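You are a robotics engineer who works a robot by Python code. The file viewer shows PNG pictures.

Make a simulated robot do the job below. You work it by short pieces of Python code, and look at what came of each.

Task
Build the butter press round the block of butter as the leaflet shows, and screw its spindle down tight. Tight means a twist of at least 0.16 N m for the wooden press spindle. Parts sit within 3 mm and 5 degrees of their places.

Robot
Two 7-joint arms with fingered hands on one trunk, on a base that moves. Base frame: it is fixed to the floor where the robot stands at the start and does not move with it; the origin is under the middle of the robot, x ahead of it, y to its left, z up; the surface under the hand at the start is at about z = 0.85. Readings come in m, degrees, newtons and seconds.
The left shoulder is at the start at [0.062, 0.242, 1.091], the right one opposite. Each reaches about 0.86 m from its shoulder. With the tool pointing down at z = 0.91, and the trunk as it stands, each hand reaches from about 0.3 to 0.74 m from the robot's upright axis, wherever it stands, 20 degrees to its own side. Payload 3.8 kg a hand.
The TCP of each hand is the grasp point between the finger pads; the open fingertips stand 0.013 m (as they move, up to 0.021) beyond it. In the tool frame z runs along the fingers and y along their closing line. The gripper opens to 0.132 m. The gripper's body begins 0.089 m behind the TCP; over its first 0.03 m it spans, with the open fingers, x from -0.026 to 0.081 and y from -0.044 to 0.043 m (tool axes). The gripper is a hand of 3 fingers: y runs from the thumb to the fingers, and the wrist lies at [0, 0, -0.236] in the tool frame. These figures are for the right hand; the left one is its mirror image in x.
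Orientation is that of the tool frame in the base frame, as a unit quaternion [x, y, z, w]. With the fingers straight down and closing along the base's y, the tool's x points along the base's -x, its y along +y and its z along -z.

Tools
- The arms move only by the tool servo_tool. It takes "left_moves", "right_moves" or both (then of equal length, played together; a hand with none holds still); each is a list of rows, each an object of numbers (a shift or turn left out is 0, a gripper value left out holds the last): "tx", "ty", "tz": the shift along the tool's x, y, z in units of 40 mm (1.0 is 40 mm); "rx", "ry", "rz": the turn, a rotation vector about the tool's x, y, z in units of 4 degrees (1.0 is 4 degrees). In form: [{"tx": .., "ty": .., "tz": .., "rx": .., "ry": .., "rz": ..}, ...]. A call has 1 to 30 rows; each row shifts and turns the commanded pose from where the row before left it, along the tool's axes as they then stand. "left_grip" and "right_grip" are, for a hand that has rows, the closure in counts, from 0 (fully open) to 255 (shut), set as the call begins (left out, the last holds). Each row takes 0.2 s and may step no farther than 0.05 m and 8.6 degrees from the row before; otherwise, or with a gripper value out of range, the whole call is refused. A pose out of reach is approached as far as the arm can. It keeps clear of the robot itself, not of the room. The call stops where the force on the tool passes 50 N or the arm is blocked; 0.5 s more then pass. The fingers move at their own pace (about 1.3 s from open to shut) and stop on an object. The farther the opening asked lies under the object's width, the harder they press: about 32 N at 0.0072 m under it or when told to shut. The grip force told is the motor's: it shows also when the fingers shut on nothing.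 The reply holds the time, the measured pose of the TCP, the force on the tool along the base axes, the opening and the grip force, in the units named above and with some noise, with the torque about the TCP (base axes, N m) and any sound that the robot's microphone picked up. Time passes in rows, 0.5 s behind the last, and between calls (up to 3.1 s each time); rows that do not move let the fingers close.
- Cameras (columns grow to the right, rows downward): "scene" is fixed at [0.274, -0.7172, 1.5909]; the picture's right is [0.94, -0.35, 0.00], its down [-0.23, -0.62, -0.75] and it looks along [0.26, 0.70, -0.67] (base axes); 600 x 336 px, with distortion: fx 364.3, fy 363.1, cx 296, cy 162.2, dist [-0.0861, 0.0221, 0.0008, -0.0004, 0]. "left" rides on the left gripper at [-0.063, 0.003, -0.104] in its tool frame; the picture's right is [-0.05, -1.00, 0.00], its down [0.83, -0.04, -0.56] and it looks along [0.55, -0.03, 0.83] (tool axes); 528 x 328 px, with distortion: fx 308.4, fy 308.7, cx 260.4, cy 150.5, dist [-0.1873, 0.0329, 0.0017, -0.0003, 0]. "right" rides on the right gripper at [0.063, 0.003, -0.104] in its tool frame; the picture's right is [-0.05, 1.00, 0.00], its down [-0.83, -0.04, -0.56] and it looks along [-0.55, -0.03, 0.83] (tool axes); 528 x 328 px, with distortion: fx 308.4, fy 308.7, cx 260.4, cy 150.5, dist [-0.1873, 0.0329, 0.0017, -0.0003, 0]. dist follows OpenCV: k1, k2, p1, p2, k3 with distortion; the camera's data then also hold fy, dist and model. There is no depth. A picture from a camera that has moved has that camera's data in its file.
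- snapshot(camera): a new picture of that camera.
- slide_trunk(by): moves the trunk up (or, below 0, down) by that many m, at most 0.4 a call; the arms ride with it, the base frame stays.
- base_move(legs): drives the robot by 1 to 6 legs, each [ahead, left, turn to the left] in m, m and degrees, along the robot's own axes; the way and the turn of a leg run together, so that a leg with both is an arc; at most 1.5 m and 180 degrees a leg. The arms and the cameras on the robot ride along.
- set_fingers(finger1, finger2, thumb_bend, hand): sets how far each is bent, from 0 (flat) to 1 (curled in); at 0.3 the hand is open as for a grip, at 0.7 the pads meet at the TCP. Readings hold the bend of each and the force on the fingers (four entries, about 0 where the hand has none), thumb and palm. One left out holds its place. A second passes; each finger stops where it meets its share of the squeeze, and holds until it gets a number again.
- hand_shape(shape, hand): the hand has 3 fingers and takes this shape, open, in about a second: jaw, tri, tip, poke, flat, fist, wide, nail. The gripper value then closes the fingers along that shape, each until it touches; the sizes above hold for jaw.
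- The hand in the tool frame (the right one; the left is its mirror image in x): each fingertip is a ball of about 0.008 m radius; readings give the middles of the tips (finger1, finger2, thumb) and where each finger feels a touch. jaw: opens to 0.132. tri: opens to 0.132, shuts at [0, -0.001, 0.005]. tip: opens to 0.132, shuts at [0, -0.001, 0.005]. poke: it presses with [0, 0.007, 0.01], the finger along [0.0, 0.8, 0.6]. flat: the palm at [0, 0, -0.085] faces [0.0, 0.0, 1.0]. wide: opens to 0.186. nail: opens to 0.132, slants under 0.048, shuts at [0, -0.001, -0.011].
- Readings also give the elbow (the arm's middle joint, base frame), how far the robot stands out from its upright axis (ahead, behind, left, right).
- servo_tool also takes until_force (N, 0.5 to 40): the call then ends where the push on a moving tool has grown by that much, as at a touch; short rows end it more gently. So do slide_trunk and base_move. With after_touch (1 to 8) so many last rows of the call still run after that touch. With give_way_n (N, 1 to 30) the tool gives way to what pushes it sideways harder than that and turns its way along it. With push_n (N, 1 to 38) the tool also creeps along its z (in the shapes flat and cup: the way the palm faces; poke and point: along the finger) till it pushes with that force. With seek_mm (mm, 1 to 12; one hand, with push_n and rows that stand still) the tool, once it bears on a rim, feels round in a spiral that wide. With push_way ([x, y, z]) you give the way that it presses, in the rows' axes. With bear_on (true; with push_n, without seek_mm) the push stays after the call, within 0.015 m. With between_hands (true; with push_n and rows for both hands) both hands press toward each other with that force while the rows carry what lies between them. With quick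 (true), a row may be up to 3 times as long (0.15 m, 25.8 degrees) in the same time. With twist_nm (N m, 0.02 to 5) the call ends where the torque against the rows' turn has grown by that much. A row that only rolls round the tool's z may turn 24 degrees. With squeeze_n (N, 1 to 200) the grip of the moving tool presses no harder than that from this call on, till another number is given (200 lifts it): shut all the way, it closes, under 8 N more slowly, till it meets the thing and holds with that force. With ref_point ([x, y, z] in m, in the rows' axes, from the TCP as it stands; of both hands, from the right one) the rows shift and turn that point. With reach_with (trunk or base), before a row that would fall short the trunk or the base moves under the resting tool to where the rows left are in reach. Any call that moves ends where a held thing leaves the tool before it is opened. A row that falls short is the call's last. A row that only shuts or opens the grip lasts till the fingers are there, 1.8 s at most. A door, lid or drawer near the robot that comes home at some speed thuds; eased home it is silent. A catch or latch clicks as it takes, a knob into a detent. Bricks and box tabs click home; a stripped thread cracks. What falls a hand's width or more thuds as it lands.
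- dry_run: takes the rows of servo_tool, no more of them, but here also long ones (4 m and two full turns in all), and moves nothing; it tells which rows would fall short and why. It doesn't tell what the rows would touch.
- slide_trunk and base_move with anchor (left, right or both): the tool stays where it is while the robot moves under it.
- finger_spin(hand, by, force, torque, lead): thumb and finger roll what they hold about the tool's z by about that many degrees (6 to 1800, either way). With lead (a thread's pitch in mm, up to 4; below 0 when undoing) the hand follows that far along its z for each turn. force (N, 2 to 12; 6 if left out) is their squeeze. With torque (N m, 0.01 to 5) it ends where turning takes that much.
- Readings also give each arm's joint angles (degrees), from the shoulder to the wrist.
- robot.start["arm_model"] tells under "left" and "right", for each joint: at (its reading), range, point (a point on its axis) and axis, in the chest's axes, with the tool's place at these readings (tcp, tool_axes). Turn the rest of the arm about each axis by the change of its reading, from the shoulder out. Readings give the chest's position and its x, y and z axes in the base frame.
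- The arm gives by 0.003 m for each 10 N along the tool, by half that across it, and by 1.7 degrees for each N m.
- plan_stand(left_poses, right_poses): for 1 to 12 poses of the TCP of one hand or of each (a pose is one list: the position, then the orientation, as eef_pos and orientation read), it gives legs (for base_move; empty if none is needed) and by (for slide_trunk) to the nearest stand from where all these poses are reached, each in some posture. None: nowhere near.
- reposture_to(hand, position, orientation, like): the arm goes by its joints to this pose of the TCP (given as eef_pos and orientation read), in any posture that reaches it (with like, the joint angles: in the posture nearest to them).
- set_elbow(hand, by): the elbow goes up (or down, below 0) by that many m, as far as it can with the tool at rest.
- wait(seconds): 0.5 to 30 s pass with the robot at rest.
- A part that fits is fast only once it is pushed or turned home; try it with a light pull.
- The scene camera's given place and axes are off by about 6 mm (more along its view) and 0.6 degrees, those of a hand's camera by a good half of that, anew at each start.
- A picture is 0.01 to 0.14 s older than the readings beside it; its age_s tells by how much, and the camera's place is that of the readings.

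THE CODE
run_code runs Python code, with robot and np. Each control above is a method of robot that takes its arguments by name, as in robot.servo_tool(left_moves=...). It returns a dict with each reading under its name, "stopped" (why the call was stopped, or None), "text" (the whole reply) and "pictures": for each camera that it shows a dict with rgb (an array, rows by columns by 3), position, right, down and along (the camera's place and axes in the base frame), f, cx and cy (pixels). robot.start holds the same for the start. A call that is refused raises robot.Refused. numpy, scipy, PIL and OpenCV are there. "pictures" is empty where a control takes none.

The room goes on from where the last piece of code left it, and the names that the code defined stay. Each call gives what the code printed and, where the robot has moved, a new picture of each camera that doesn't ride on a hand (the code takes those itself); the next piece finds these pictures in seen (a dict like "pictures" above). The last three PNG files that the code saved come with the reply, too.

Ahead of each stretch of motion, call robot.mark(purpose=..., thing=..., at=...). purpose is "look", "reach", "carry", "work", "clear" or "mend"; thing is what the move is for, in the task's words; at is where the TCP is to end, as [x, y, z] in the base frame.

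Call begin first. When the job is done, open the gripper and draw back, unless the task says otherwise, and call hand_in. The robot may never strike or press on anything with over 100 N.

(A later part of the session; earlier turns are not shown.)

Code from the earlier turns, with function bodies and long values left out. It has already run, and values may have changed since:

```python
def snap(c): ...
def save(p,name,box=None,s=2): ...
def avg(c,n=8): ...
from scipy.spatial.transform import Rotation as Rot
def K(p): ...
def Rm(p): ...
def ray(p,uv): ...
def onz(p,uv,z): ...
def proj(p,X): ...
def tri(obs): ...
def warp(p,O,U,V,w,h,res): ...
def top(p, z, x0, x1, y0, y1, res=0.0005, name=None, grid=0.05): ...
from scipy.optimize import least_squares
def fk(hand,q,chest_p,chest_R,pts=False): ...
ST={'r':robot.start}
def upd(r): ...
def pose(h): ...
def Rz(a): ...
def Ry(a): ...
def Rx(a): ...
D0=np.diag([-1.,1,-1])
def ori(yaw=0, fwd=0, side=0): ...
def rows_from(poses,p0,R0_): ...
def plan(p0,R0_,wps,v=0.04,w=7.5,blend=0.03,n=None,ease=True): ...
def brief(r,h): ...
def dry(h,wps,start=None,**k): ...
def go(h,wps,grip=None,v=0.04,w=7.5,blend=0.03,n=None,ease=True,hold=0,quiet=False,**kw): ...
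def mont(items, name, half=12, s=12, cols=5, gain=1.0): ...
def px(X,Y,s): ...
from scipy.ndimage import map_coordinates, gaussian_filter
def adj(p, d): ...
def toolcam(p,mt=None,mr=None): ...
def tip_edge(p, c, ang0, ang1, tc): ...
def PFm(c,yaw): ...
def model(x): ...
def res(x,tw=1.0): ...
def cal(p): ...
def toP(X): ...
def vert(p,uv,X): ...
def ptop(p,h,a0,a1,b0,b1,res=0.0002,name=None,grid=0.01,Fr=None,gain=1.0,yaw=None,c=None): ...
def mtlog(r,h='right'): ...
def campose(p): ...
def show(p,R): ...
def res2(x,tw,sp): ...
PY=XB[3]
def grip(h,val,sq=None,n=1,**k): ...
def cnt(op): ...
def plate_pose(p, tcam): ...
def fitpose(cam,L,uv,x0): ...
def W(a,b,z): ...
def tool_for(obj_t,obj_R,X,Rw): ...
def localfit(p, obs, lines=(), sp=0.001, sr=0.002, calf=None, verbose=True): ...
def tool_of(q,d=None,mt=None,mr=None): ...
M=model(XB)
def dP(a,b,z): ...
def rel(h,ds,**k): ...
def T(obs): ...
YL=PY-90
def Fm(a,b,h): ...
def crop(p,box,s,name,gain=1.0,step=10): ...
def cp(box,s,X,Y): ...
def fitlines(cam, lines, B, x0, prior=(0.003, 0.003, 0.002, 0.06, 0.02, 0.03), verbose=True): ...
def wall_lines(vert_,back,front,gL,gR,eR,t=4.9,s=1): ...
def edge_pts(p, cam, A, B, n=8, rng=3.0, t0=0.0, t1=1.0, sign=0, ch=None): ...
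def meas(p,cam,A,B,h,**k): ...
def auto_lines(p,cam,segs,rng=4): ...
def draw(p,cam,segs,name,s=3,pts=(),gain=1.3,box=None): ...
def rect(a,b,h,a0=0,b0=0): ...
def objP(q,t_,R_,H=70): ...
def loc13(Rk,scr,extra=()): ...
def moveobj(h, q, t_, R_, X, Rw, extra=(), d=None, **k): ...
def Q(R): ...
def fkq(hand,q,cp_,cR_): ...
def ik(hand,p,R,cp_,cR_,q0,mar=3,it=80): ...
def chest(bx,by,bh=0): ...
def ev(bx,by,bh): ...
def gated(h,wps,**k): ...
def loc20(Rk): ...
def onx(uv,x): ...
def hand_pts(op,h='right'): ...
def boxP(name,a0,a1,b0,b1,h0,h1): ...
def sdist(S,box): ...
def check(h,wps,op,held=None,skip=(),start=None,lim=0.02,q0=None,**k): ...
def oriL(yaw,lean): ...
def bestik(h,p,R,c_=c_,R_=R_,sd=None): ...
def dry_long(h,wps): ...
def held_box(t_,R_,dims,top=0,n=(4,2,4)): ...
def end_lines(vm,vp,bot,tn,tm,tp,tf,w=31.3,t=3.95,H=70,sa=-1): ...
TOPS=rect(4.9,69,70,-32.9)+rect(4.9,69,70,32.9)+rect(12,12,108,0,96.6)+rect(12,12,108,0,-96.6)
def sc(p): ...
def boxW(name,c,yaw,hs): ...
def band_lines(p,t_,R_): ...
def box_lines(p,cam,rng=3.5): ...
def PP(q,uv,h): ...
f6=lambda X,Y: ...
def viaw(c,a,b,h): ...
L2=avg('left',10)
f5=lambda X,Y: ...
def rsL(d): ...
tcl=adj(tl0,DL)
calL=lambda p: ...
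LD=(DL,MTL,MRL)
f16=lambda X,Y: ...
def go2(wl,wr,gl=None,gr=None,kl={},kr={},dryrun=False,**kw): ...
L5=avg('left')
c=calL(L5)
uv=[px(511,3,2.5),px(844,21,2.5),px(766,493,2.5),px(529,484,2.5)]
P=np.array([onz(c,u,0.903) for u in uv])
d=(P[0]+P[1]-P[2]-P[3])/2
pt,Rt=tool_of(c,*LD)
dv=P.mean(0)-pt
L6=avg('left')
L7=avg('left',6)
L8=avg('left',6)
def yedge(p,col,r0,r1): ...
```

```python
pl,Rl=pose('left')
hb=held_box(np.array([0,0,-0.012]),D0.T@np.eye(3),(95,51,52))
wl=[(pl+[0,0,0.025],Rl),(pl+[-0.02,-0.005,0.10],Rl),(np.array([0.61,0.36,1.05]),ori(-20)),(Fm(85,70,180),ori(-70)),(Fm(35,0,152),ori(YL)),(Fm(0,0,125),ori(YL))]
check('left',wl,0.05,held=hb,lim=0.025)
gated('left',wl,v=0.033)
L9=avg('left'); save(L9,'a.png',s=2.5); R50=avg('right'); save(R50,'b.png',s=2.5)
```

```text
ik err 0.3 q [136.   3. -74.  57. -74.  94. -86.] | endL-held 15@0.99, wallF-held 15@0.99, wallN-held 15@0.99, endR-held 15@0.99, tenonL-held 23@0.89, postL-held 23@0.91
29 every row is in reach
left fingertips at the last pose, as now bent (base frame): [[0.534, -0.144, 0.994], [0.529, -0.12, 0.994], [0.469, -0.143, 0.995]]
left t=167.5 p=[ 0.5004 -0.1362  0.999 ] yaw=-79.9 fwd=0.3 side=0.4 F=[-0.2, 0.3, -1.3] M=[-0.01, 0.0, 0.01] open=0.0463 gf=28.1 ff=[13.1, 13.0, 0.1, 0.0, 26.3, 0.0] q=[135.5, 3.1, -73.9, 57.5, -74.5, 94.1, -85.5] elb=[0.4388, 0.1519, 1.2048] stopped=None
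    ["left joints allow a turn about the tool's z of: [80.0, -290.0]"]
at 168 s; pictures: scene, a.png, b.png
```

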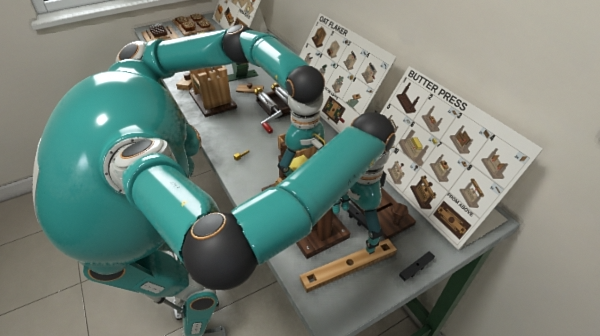

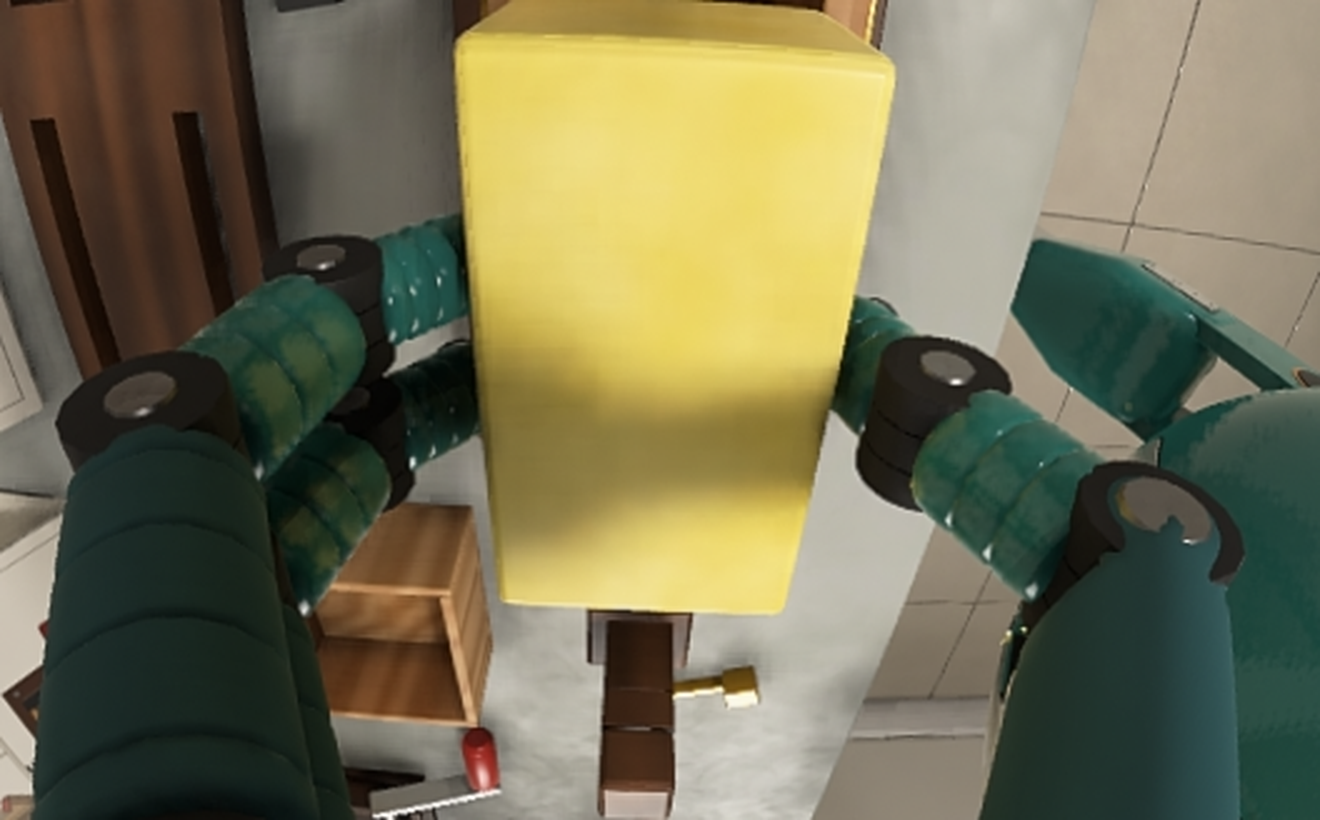

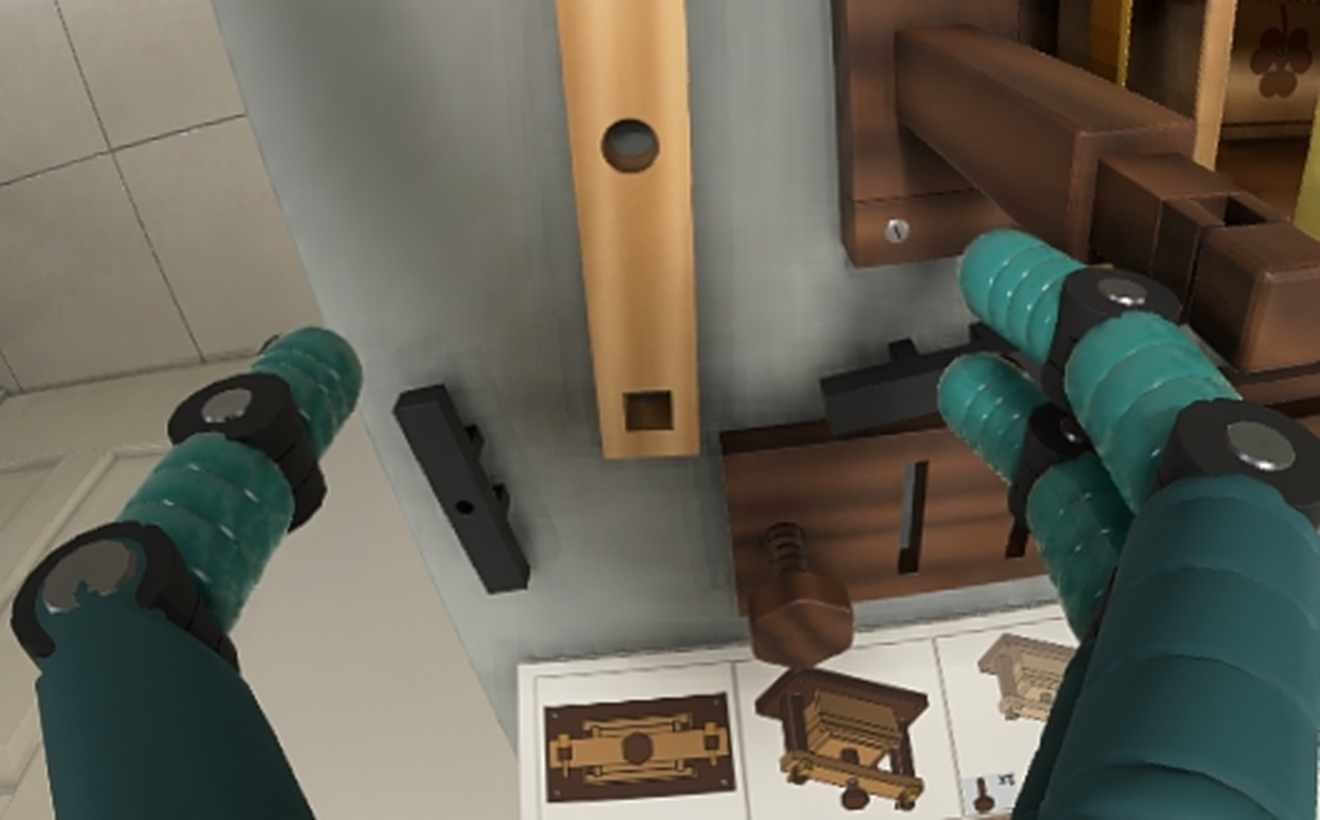

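```python
def boxsegs(a0,a1,b0,b1,h0,h1):
    S=[]
    for h in (h0,h1):
        c=[(a0,b0,h),(a1,b0,h),(a1,b1,h),(a0,b1,h)]
        S+=[(Fm(*c[i]),Fm(*c[(i+1)%4])) for i in range(4)]
    if h0!=h1: S+=[(Fm(a,b,h0),Fm(a,b,h1)) for a in (a0,a1) for b in (b0,b1)]
    return S
PS=[]
for s in (1,-1): PS+=boxsegs(-12,12,s*84.6,s*108.6,0,108)+boxsegs(-8,8,s*88.6,s*104.6,108,151)
PS+=boxsegs(-37.8,37.8,-69.3,69.3,69.7,69.7)+boxsegs(-28.1,28.1,-50.3,50.3,69.7,69.7)+boxsegs(-61.1,61.1,-120.7,120.7,0,0)
c9=calL(L9); c50=cal(R50)
draw(L9,c9,PS,'a.png',s=8,box=(210,225,320,328),gain=1.6)
draw(R50,c50,PS,'b.png',s=6,box=(325,0,528,170),gain=1.6)
draw(L9,c9,PS,'c.png',s=6,box=(160,0,380,40),gain=1.6)
print(M); print(TOPS if len(str(TOPS))<1500 else len(TOPS))
```

```text
{'sNL': array([ 0.43282557, -0.03929554,  0.8725523 ]), 'sFL': array([ 0.53136674, -0.02218882,  0.8725523 ]), 'sFR': array([ 0.56823844, -0.23458372,  0.8725523 ]), 'sNR': array([ 0.46969727, -0.25169044,  0.8725523 ]), 'nOL': array([ 0.45092078, -0.07467866,  0.87189045]), 'nIL': array([ 0.46139645, -0.07286008,  0.87189045]), 'nOR': array([ 0.47480812, -0.21227876,  0.87189045]), 'nIR': array([ 0.48528379, -0.21046018,  0.87189045]), 'fOR': array([ 0.55014322, -0.1992006 ,  0.87189045]), 'fIR': array([ 0.53966756, -0.20101918,  0.87189045]), 'pNL': array([0.36711348, 0.0798681 , 0.85972835]), 'pFL': array([0.41370886, 0.10696311, 0.85972835]), 'pNR': array([ 0.41647294, -0.00501554,  0.85972835]), 'pFR': array([0.46306832, 0.02207946, 0.85972835])}
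16
at 168 s; pictures: a.png, b.png, c.png
```

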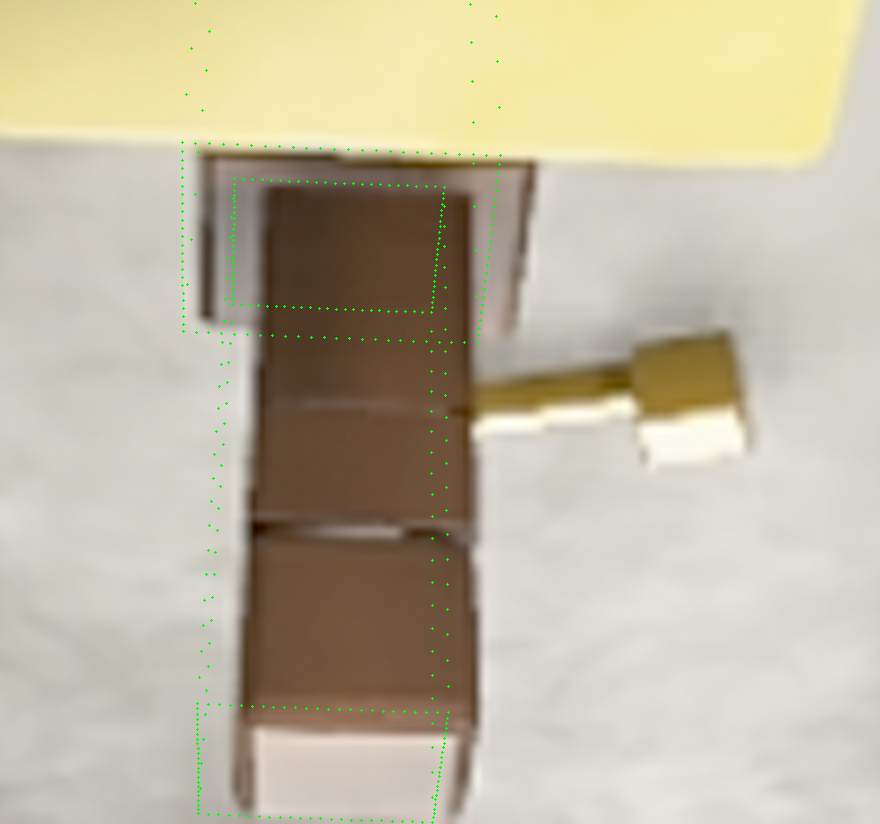

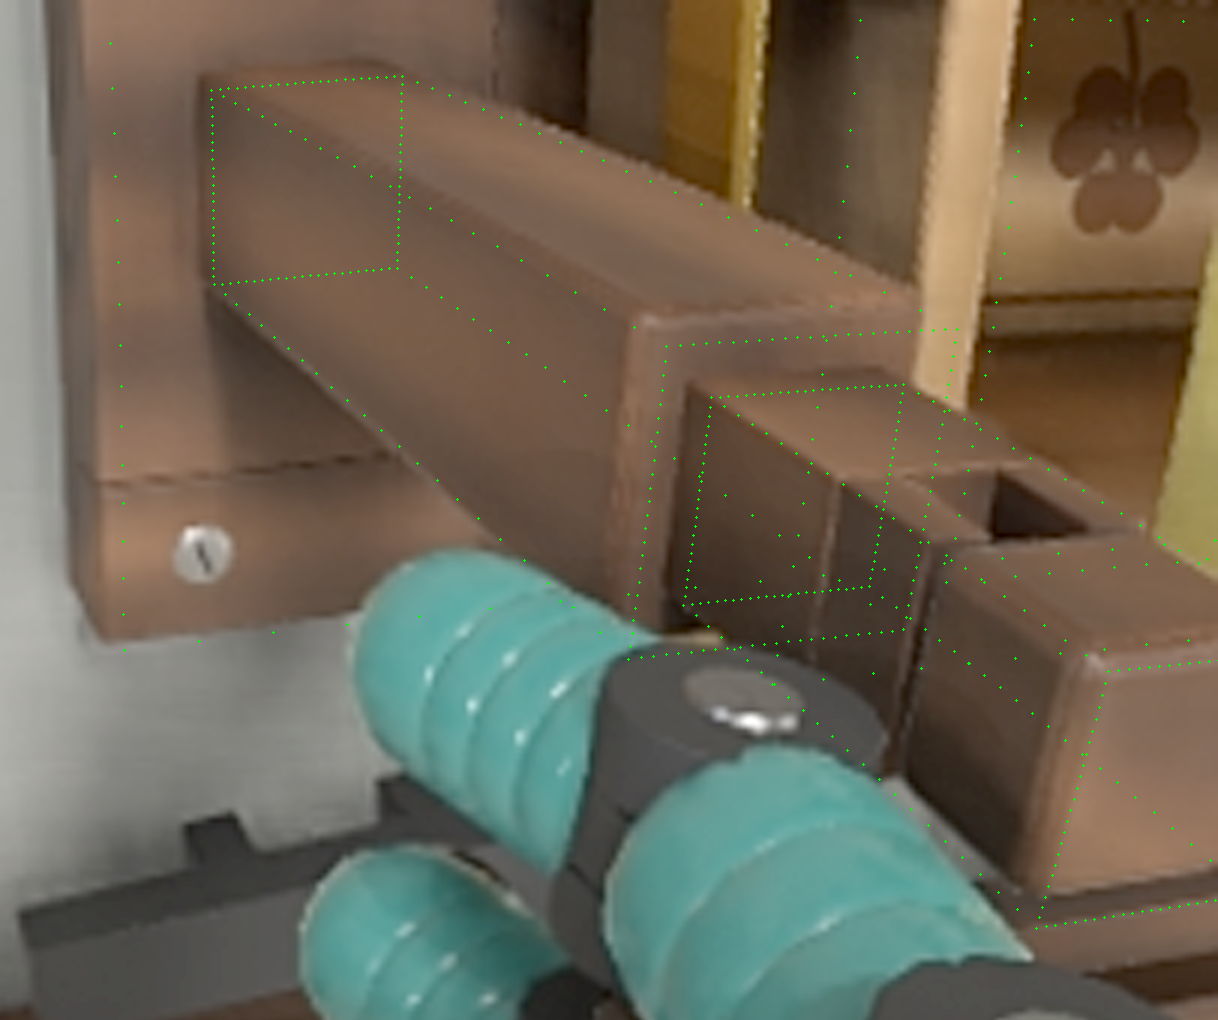

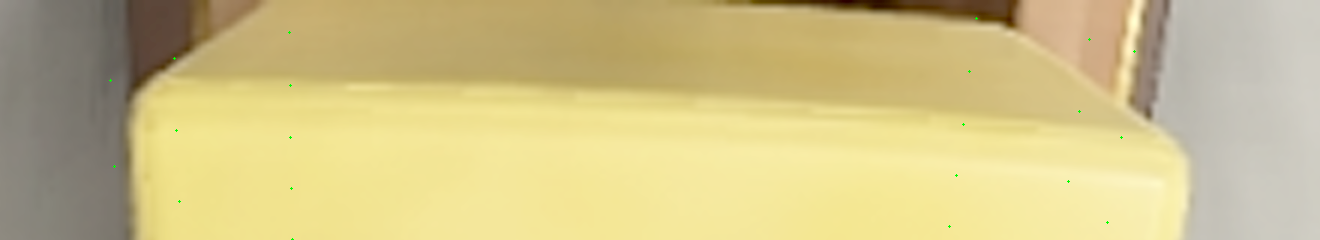

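```python
f8=lambda X,Y:np.array((210+(X+.5)/8-.5,225+(Y+.5)/8-.5)); f6=lambda X,Y:np.array((160+(X+.5)/6-.5,(Y+.5)/6-.5))
obs=[(Fm(12,108.6,108),f8(201,324)),(Fm(-12,108.6,108),f8(514,337)),(Fm(8,88.6,108),f8(264,185)),(Fm(-8,88.6,108),f8(470,192)),(Fm(8,88.6,151),f8(238,720)),(Fm(-8,88.6,151),f8(479,728))]
ln=lambda a,h,uv:(Fm(a,-50,h),Fm(a,50,h),uv)
lines=[ln(-28.1,69.7,f6(1015,10)),ln(-61.1,0,f6(1165,30)),ln(61.1,0,f6(128,40)),ln(37.8,69.7,f6(207,10))]
q9=localfit(L9,obs,lines,sp=0.002,sr=0.003,calf=calL)
# butter in the hand
uv=[px(455,44,2.5),px(897,66,2.5),px(784,615,2.5),px(498,603,2.5)]
from itertools import product
def fitbox(cam,pts,x0,B,prior=(0.005,0.005,0.003,0.05,0.03,0.03)):
    def rs(x):
        R=Rot.from_rotvec(x[3:]).as_matrix()@B
        return np.r_[np.concatenate([(proj(cam,x[:3]+R@np.array(X)/1000)[0]-np.array(u))/0.7 for X,u in pts]),(x-x0)/np.array(prior)]
    ff=least_squares(rs,x0,x_scale=1e-3); print((ff.x[:3]*1000).round(2),np.degrees(ff.x[3:]).round(2),'res',(ff.fun[:-6]*.7).round(1)); return ff.x[:3],Rot.from_rotvec(ff.x[3:]).as_matrix()@B
BL=ori(YL).T@Rz(PY)
ut,uR=fitbox(tcl,[((25.5,-47.5,0),uv[0]),((-25.5,-47.5,0),uv[1]),((-25.5,47.5,0),uv[2]),((25.5,47.5,0),uv[3]),((-25.5,-47.5,-52),f6(1018,26))],np.array([0,0,-0.012,0,0,0]),BL)
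def objL(q,t_,R_,H):
    p,R=tool_of(q,*LD); print('top',(toP(p+R@t_)*1000).round(1),'foot',(toP(p+R@(t_+R_@[0,0,-H/1000]))*1000).round(1),'ypr',Rot.from_matrix(Rz(PY).T@R@R_).as_euler('ZYX',degrees=True).round(2)); return p,R
p_,R_=objL(q9,ut,uR,52)
def objsegs(p,R,t_,R_,l,w,H):
    W=lambda x,y,z:p+R@(t_+R_@np.array([x,y,z])/1000); c=[(-w/2,-l/2),(w/2,-l/2),(w/2,l/2),(-w/2,l/2)]
    return [(W(*c[i],z),W(*c[(i+1)%4],z)) for z in (0,-H) for i in range(4)]+[(W(*k,0),W(*k,-H)) for k in c]
g6=lambda X,Y:np.array((325+(X+.5)/6-.5,(Y+.5)/6-.5))
q50=localfit(R50,[(Fm(50,-107.8,0.6),g6(203,553)),(Fm(61.1,-120.7,0),g6(104,640)),(Fm(-12,-108.6,0),g6(200,77)),(Fm(12,-108.6,0),g6(206,290)),(Fm(-12,-108.6,108),g6(637,318)),(Fm(-12,-84.6,108),g6(920,295)),(Fm(-8,-104.6,108),g6(690,382)),(Fm(-8,-88.6,108),g6(880,368))],[(Fm(-20,-50.3,69.7),Fm(20,-50.3,69.7),g6(1005,150))],sp=0.002)
draw(R50,q50,PS+objsegs(p_,R_,ut,uR,95,51,52),'b.png',s=6,box=(325,0,528,170),gain=1.6)
```

```text
cam shift (press axes, mm) [ 2.65  0.98 -1.49] rot [-0.07  0.04 -0.21] res [ 1.   1.6 -1.1  1.5 -0.  -0.2  0.6  0.1 -0.9 -0.6  0.7 -0.4 -0.   0.
  0.1 -0.7]
[ -0.26   0.25 -11.69] [ 1.82  0.29 -0.1 ] res [-0.2 -0.9  0.1  0.7 -0.5  0.9  1.4 -0.5 -0.8 -0.2]
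top [  1.6   1.2 137.5] foot [ 0.3  1.2 85.5] ypr [0.59 1.35 0.05]
cam shift (press axes, mm) [1.36 1.68 0.99] rot [-0.01 -0.01 -0.06] res [ 0.4  0.3  1.1 -0.1 -0.6  0.3 -1.2 -2.8  0.5  1.2  2.3  2.2 -0.7 -0.8
 -0.  -0.7 -0.9]
at 168 s; pictures: b.png
```

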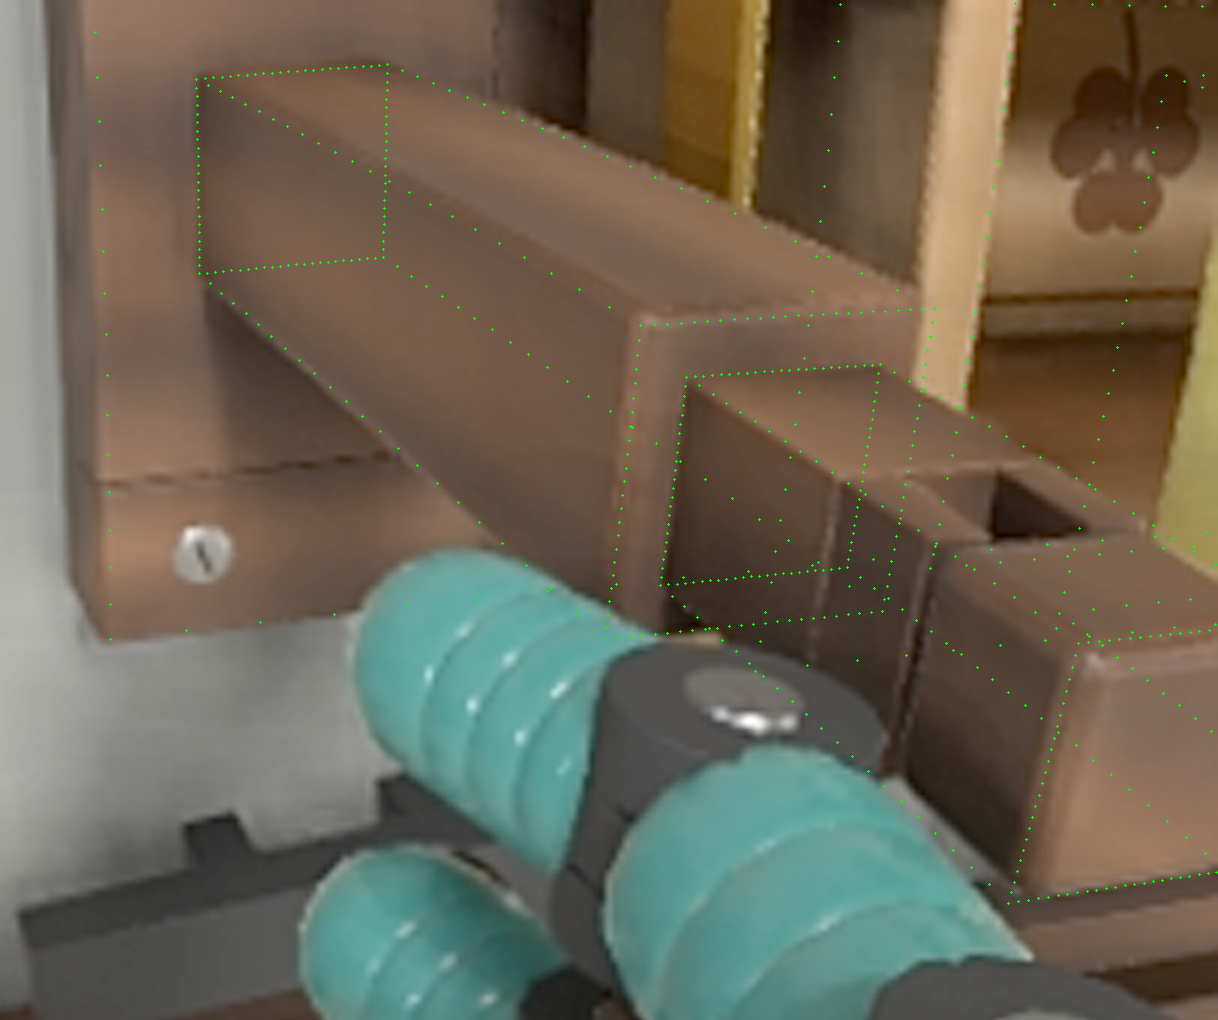

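```python
save(L9,'a.png',(170,0,380,45),6)
Sn=avg('scene',10); save(Sn,'b.png',(255,45,315,95),16)
save(Sn,'c.png',(265,120,345,200),12)
```

```text
at 168 s; pictures: a.png, b.png, c.png
```

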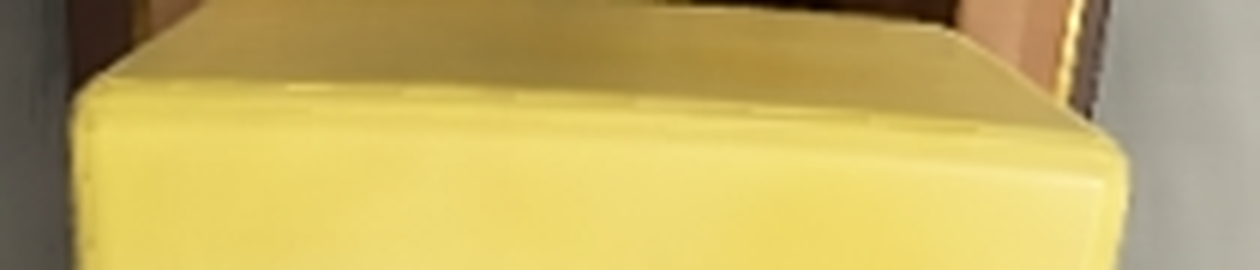

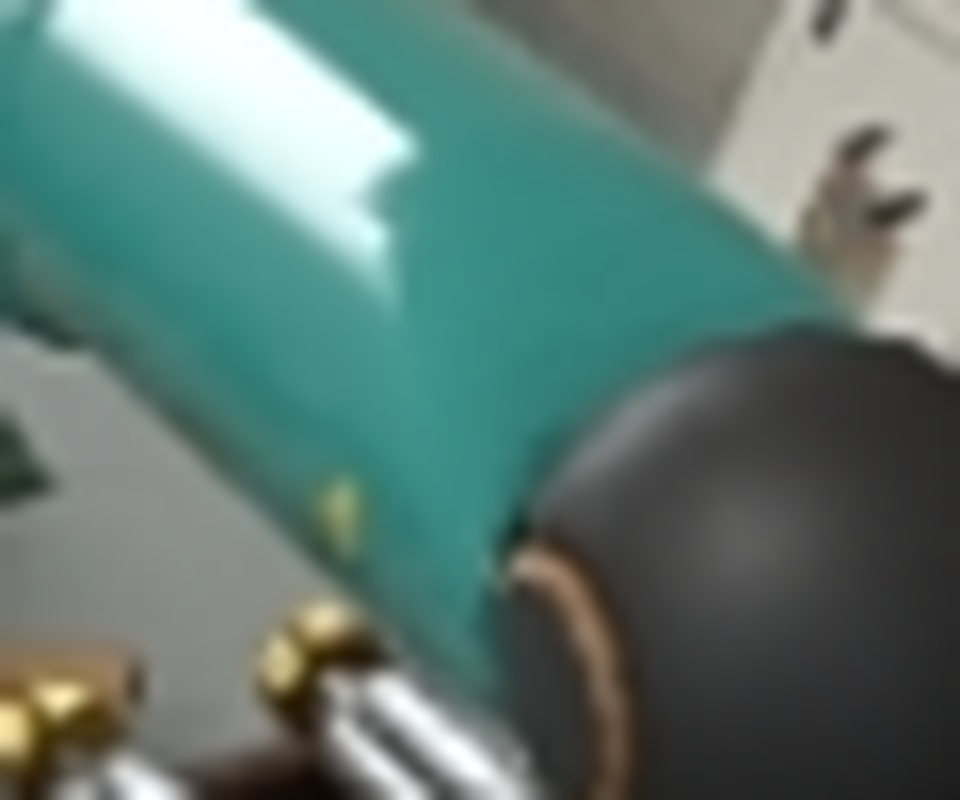

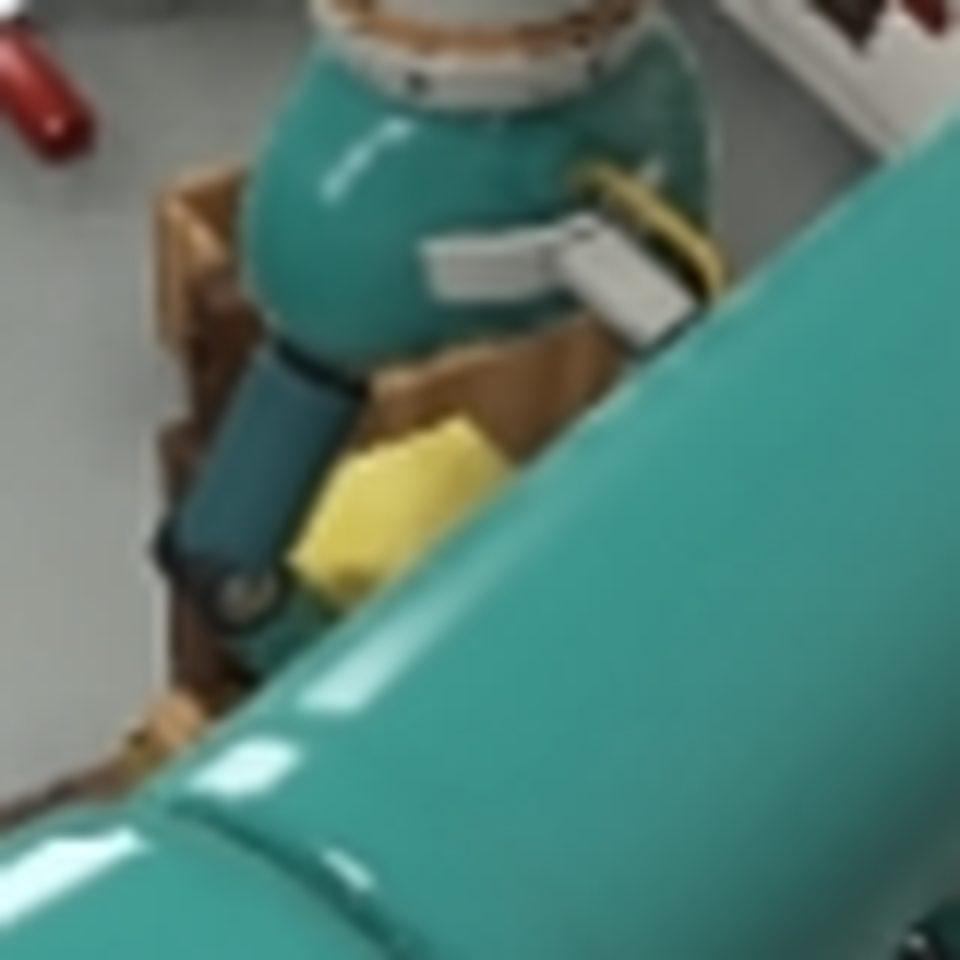

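```python
h6=lambda X,Y:np.array((170+(X+.5)/6-.5,(Y+.5)/6-.5))
def yel_edge(p,u0,u1):
    im=p['rgb'].astype(float); y=((im[...,0]+im[...,1])/2-im[...,2])/(im.sum(2)/3+30)+ (im[...,1]/255.)
    t=np.linspace(0,1,81); u=np.array(u0)[None]*(1-t[:,None])+np.array(u1)[None]*t[:,None]
    f=map_coordinates(y,[u[:,1],u[:,0]],order=1); g=np.abs(np.gradient(gaussian_filter(f,2))); return u[np.argmax(g)]
EL=[yel_edge(L9,(178+(v-20)*0.075,v),(190+(v-20)*0.075,v)) for v in (25,45,65,85,190,210,230)]
ER=[yel_edge(L9,(351-(v-30)*0.2,v),(363-(v-30)*0.2,v)) for v in (35,55,75,95,185,205,230)]
EB=[yel_edge(L9,(u,236),(u,250)) for u in (208,220,232,285,295,305)]
p_,R_=tool_of(q9,*LD)
def rs(x):
    W,L,H=x[6:9]; R=Rot.from_rotvec(x[3:6]).as_matrix()@BL; r=[]; bv=0.4
    def line(cam,A,B,uv,world=False):
        A=x[:3]+R@np.array(A)/1000; B=x[:3]+R@np.array(B)/1000
        if world: A=p_+R_@A; B=p_+R_@B
        n=np.cross(A-cam['position'],B-cam['position']); n/=np.linalg.norm(n); return ray(cam,uv)[0]@n*308/0.5
    w,l=W/2,L/2
    for u in EL: r.append(line(tcl,(w,-l,-1),(w,l,-1),u))
    for u in ER: r.append(line(tcl,(-w,-l,-1),(-w,l,-1),u))
    for u in EB: r.append(line(tcl,(-w,l-bv,-bv),(w,l-bv,-bv),u))
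    for u in (h6(400,92),h6(700,106),h6(1000,130)): r.append(line(tcl,(-w,-l,-1.5),(w,-l,-1.5),u))
    for u in (h6(720,3),h6(900,20)): r.append(line(tcl,(-w,-l,-H+1.5),(w,-l,-H+1.5),u))
    for u in (h6(1000,62),h6(1060,108)): r.append(line(tcl,(-w+bv,-l+bv,0),(-w+bv,-l+bv,-H),u))
    for u in (h6(135,52),h6(195,8)): r.append(line(tcl,(w-bv,-l+bv,0),(w-bv,-l+bv,-H),u))
    r+=list((proj(tcl,x[:3]+R@np.array([-w+.5,-l+.5,-H+1.5])/1000)[0]-h6(952,27))/0.7)
    for u in (g6(1202,290),g6(1160,520)): r.append(line(q50,(-w,-l+bv,-H+bv),(w,-l+bv,-H+bv),u,True)/3)
    r+=[(W-51)/0.7,(x[2]+0.012)/0.0015,x[3]/0.015,x[4]/0.015]
    return np.array(r)
ff=least_squares(rs,np.array([0,0,-0.012,0,0,0,51,95,48]),x_scale=[1e-3]*6+[1]*3); x=ff.x; print(x[:3]*1000,np.degrees(x[3:6]),x[6:],(ff.fun*.5).round(1))
ut,uR=x[:3],Rot.from_rotvec(x[3:6]).as_matrix()@BL; UH=x[8]; objL(q9,ut,uR,UH);
```

```text
[ -1.09432764   0.31866196 -13.24385162] [ 0.40083849 -0.20283964 -0.02464198] [50.59728859 95.09679909 44.68238091] [-0.1  0.   0.2  0.5 -1.1 -0.   0.4 -0.4 -0.2 -0.  -0.1  0.9  0.1 -0.5
  0.1  0.4  0.2  0.  -0.6 -0.2  0.   0.2  0.2  0.1 -0.3 -0.2 -0.4  0.1
  0.1  0.4  0.4 -0.1 -0.4 -0.3 -0.4  0.2 -0.1]
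top [  1.6   0.3 139.1] foot [ 1.7  0.  94.4] ypr [ 0.51 -0.07 -0.44]
at 168 s; pictures: none, as the robot has not moved
```

```python
robot.mark(purpose='carry',thing='block of butter',at=list(Fm(0,0,84)))
r=rel('left',[(dP(-1.7,0,-12),Rz(-0.5)),dP(0,0,-29.5)],v=0.005,blend=0.003,ease=False,until_force=3)
L10=avg('left'); save(L10,'a.png',s=2.5); R51=avg('right'); save(R51,'b.png',(400,0,528,130),6)
```

```text
left t=169.7 p=[ 0.4973 -0.1383  0.957 ] yaw=-80.3 fwd=0.2 side=0.3 F=[-0.1, -0.1, -2.6] M=[0.01, 0.01, -0.01] open=0.0463 gf=27.8 ff=[13.1, 13.1, 0.0, 0.0, 26.3, 0.1] q=[131.8, 2.5, -76.2, 60.6, -76.8, 90.4, -84.2] elb=[0.4451, 0.156, 1.1852] stopped=None
    ["left joints allow a turn about the tool's z of: [80.0, -290.0]"]
at 170 s; pictures: scene, a.png, b.png
```

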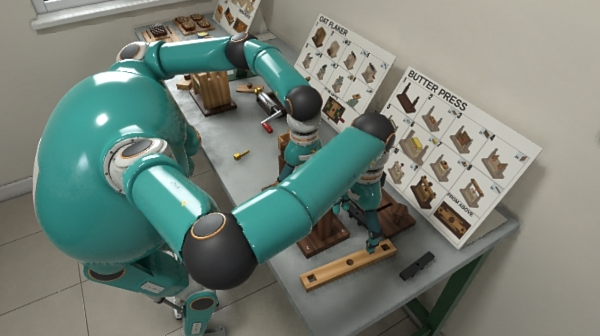

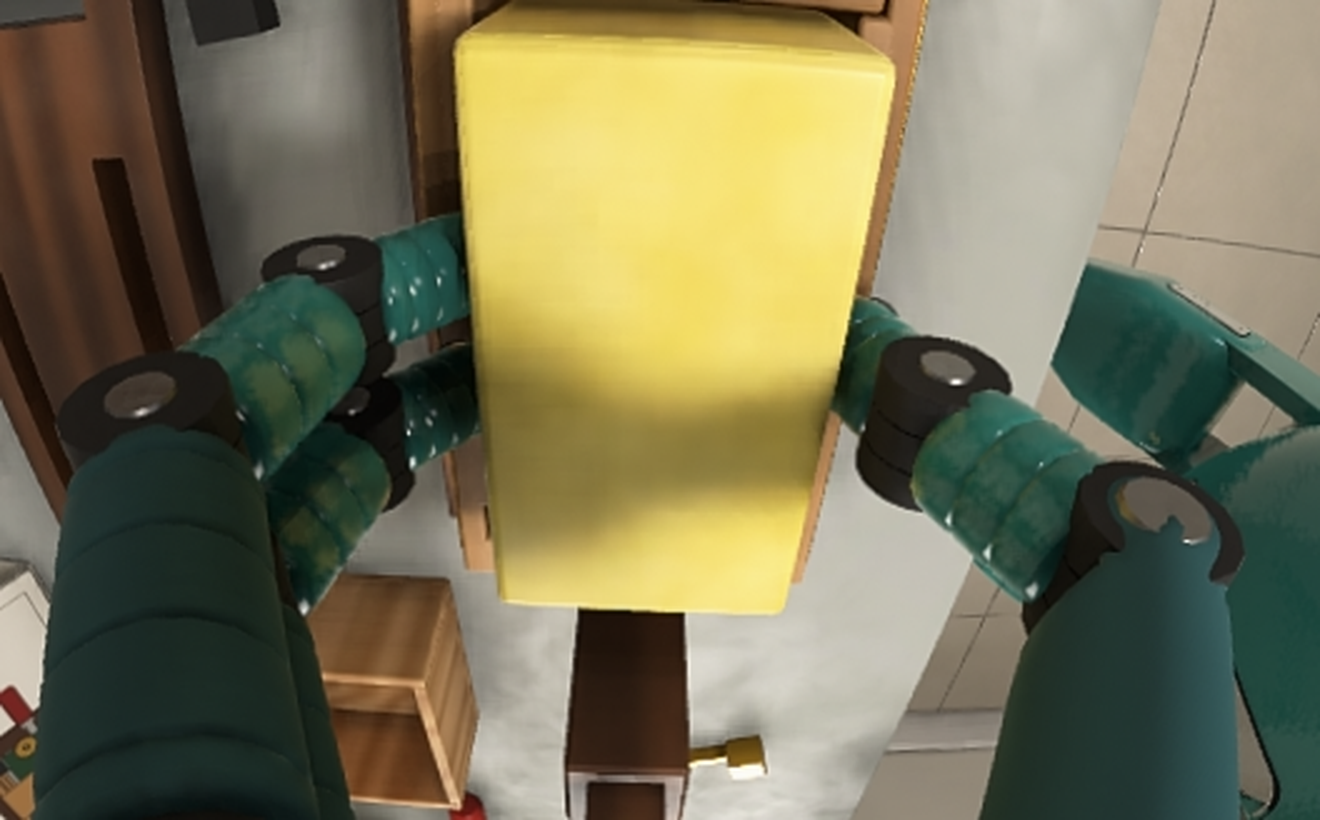

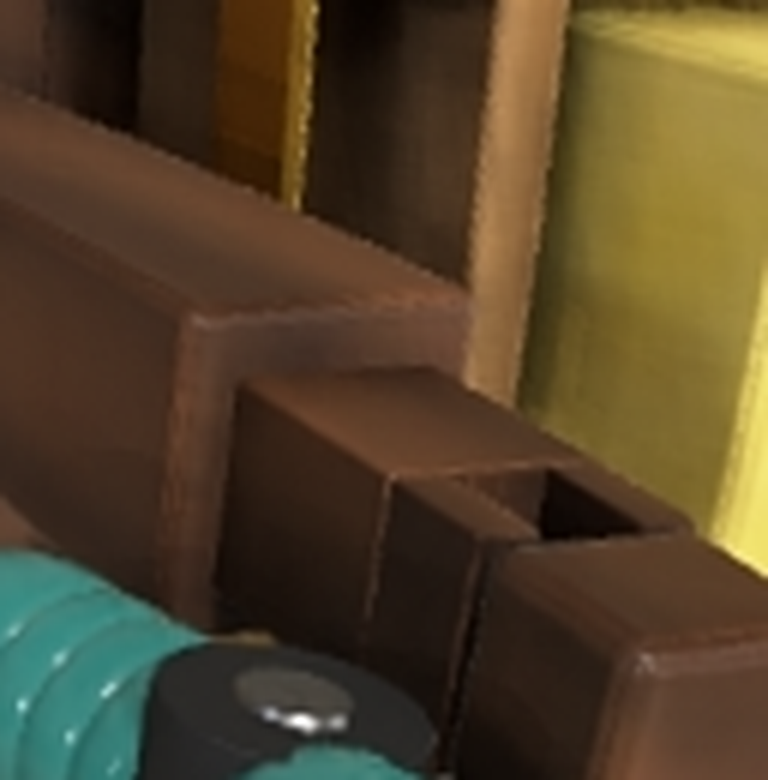

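```python
robot.mark(purpose='carry',thing='block of butter',at=list(pose('left')[0]))
r=grip('left',cnt(0.043),sq=7,n=6)
L11=avg('left',4); save(L11,'a.png',s=2.5)
```

```text
left t=171.6 p=[ 0.4983 -0.138   0.9594] yaw=-80.3 fwd=0.2 side=0.3 F=[0.3, -0.1, -0.1] M=[0.0, 0.01, -0.03] open=0.0438 gf=0.1 ff=[0.1, 0.0, 0.0, 0.1, 0.0, 0.0] q=[131.8, 2.5, -76.1, 60.5, -76.8, 90.5, -84.2] elb=[0.4484, 0.157, 1.1881] stopped=stopped in row 6 (left hand): the held thing left the tool; the commanded pose is now the measured one
    ["left joints allow a turn about the tool's z of: [80.0, -290.0]", 'stopped in row 6 (left hand): the held thing left the tool; the commanded pose is now the measured one']
   tips [[-0.0122, 0.0303, 0.0055], [0.0125, 0.0304, 0.0048], [-0.0004, -0.0312, 0.0041]]
at 172 s; pictures: scene, a.png
```

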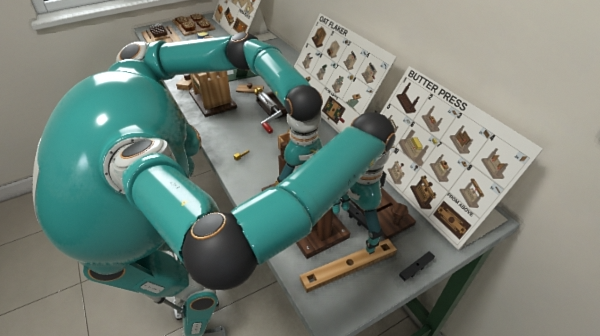

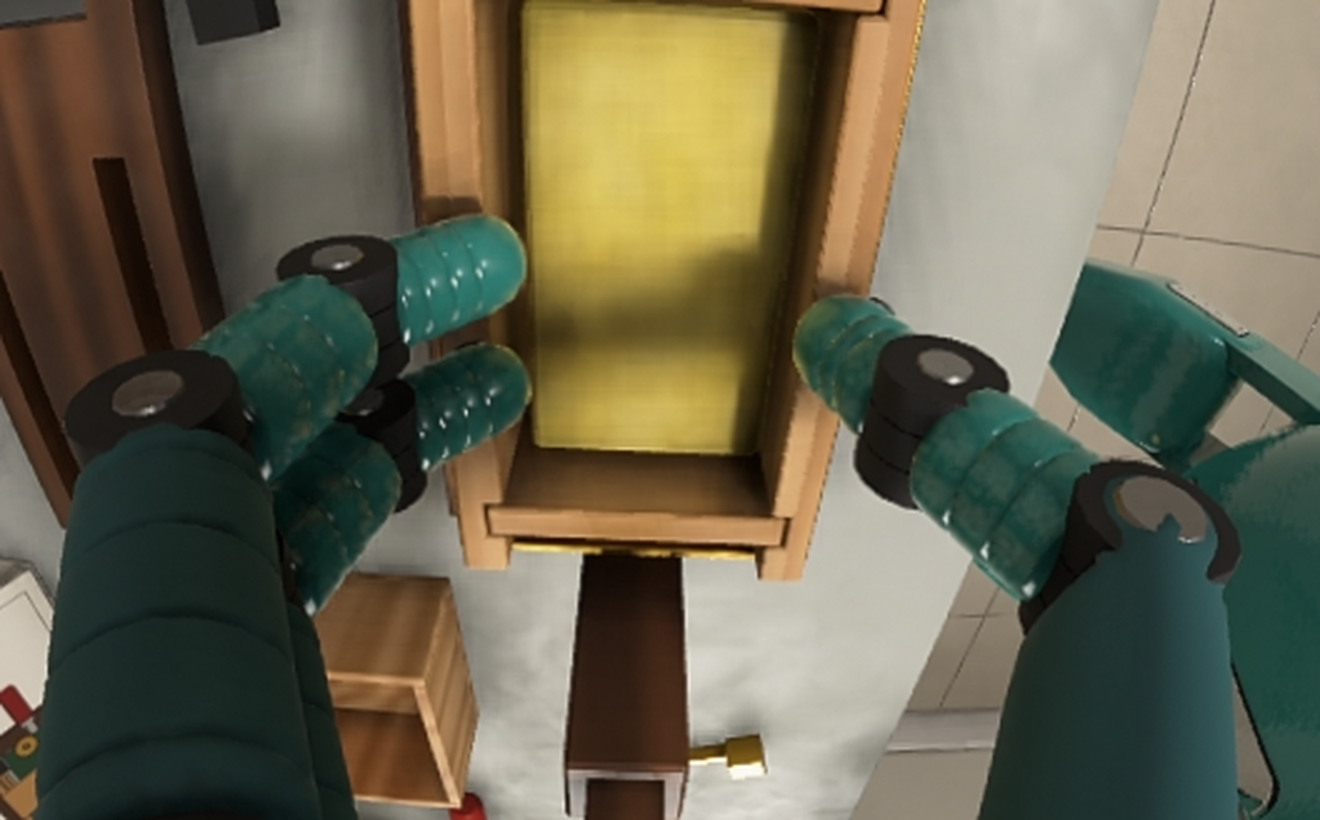

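```python
L11=avg('left',10); c=calL(L11); s=2.5
obs=[(Fm(37.8,69.3,69.7),px(468,569,s)),(Fm(28.1,69.3,69.7),px(507,569,s)),(Fm(-28.1,69.3,69.7),px(761,578,s)),(Fm(-37.8,69.3,69.7),px(801,579,s)),(Fm(12,84.6,108),px(565,768,s)),(Fm(-12,84.6,108),px(689,773,s))]
L=auto_lines(L11,c,[((37.8,-45,69.7),(37.8,-20,69.7),4),((28.1,-45,69.7),(28.1,-20,69.7),4),((-28.1,-45,69.7),(-28.1,-12,69.7),4),((-28.1,25,69.7),(-28.1,45,69.7),3)],rng=9)
q11=localfit(L11,obs,[],sp=0.002,sr=0.003,calf=calL)
ptop(q11,0.0697,-0.045,0.045,-0.06,0.08,res=0.00012,name='a.png',gain=1.4)
ptop(q11,0.051,-0.045,0.045,-0.06,0.08,res=0.00012,name='b.png',gain=1.4)
save(L2,'c.png',(90,195,180,275),12)
```

```text
cam shift (press axes, mm) [ 0.67  4.13 -1.74] rot [-0.02 -0.01  0.07] res [-1.4 -0.6  0.3  0.4 -0.4  0.4  0.7  0.3  0.8 -0.1 -0.4 -0.5]
at 172 s; pictures: a.png, b.png, c.png
```

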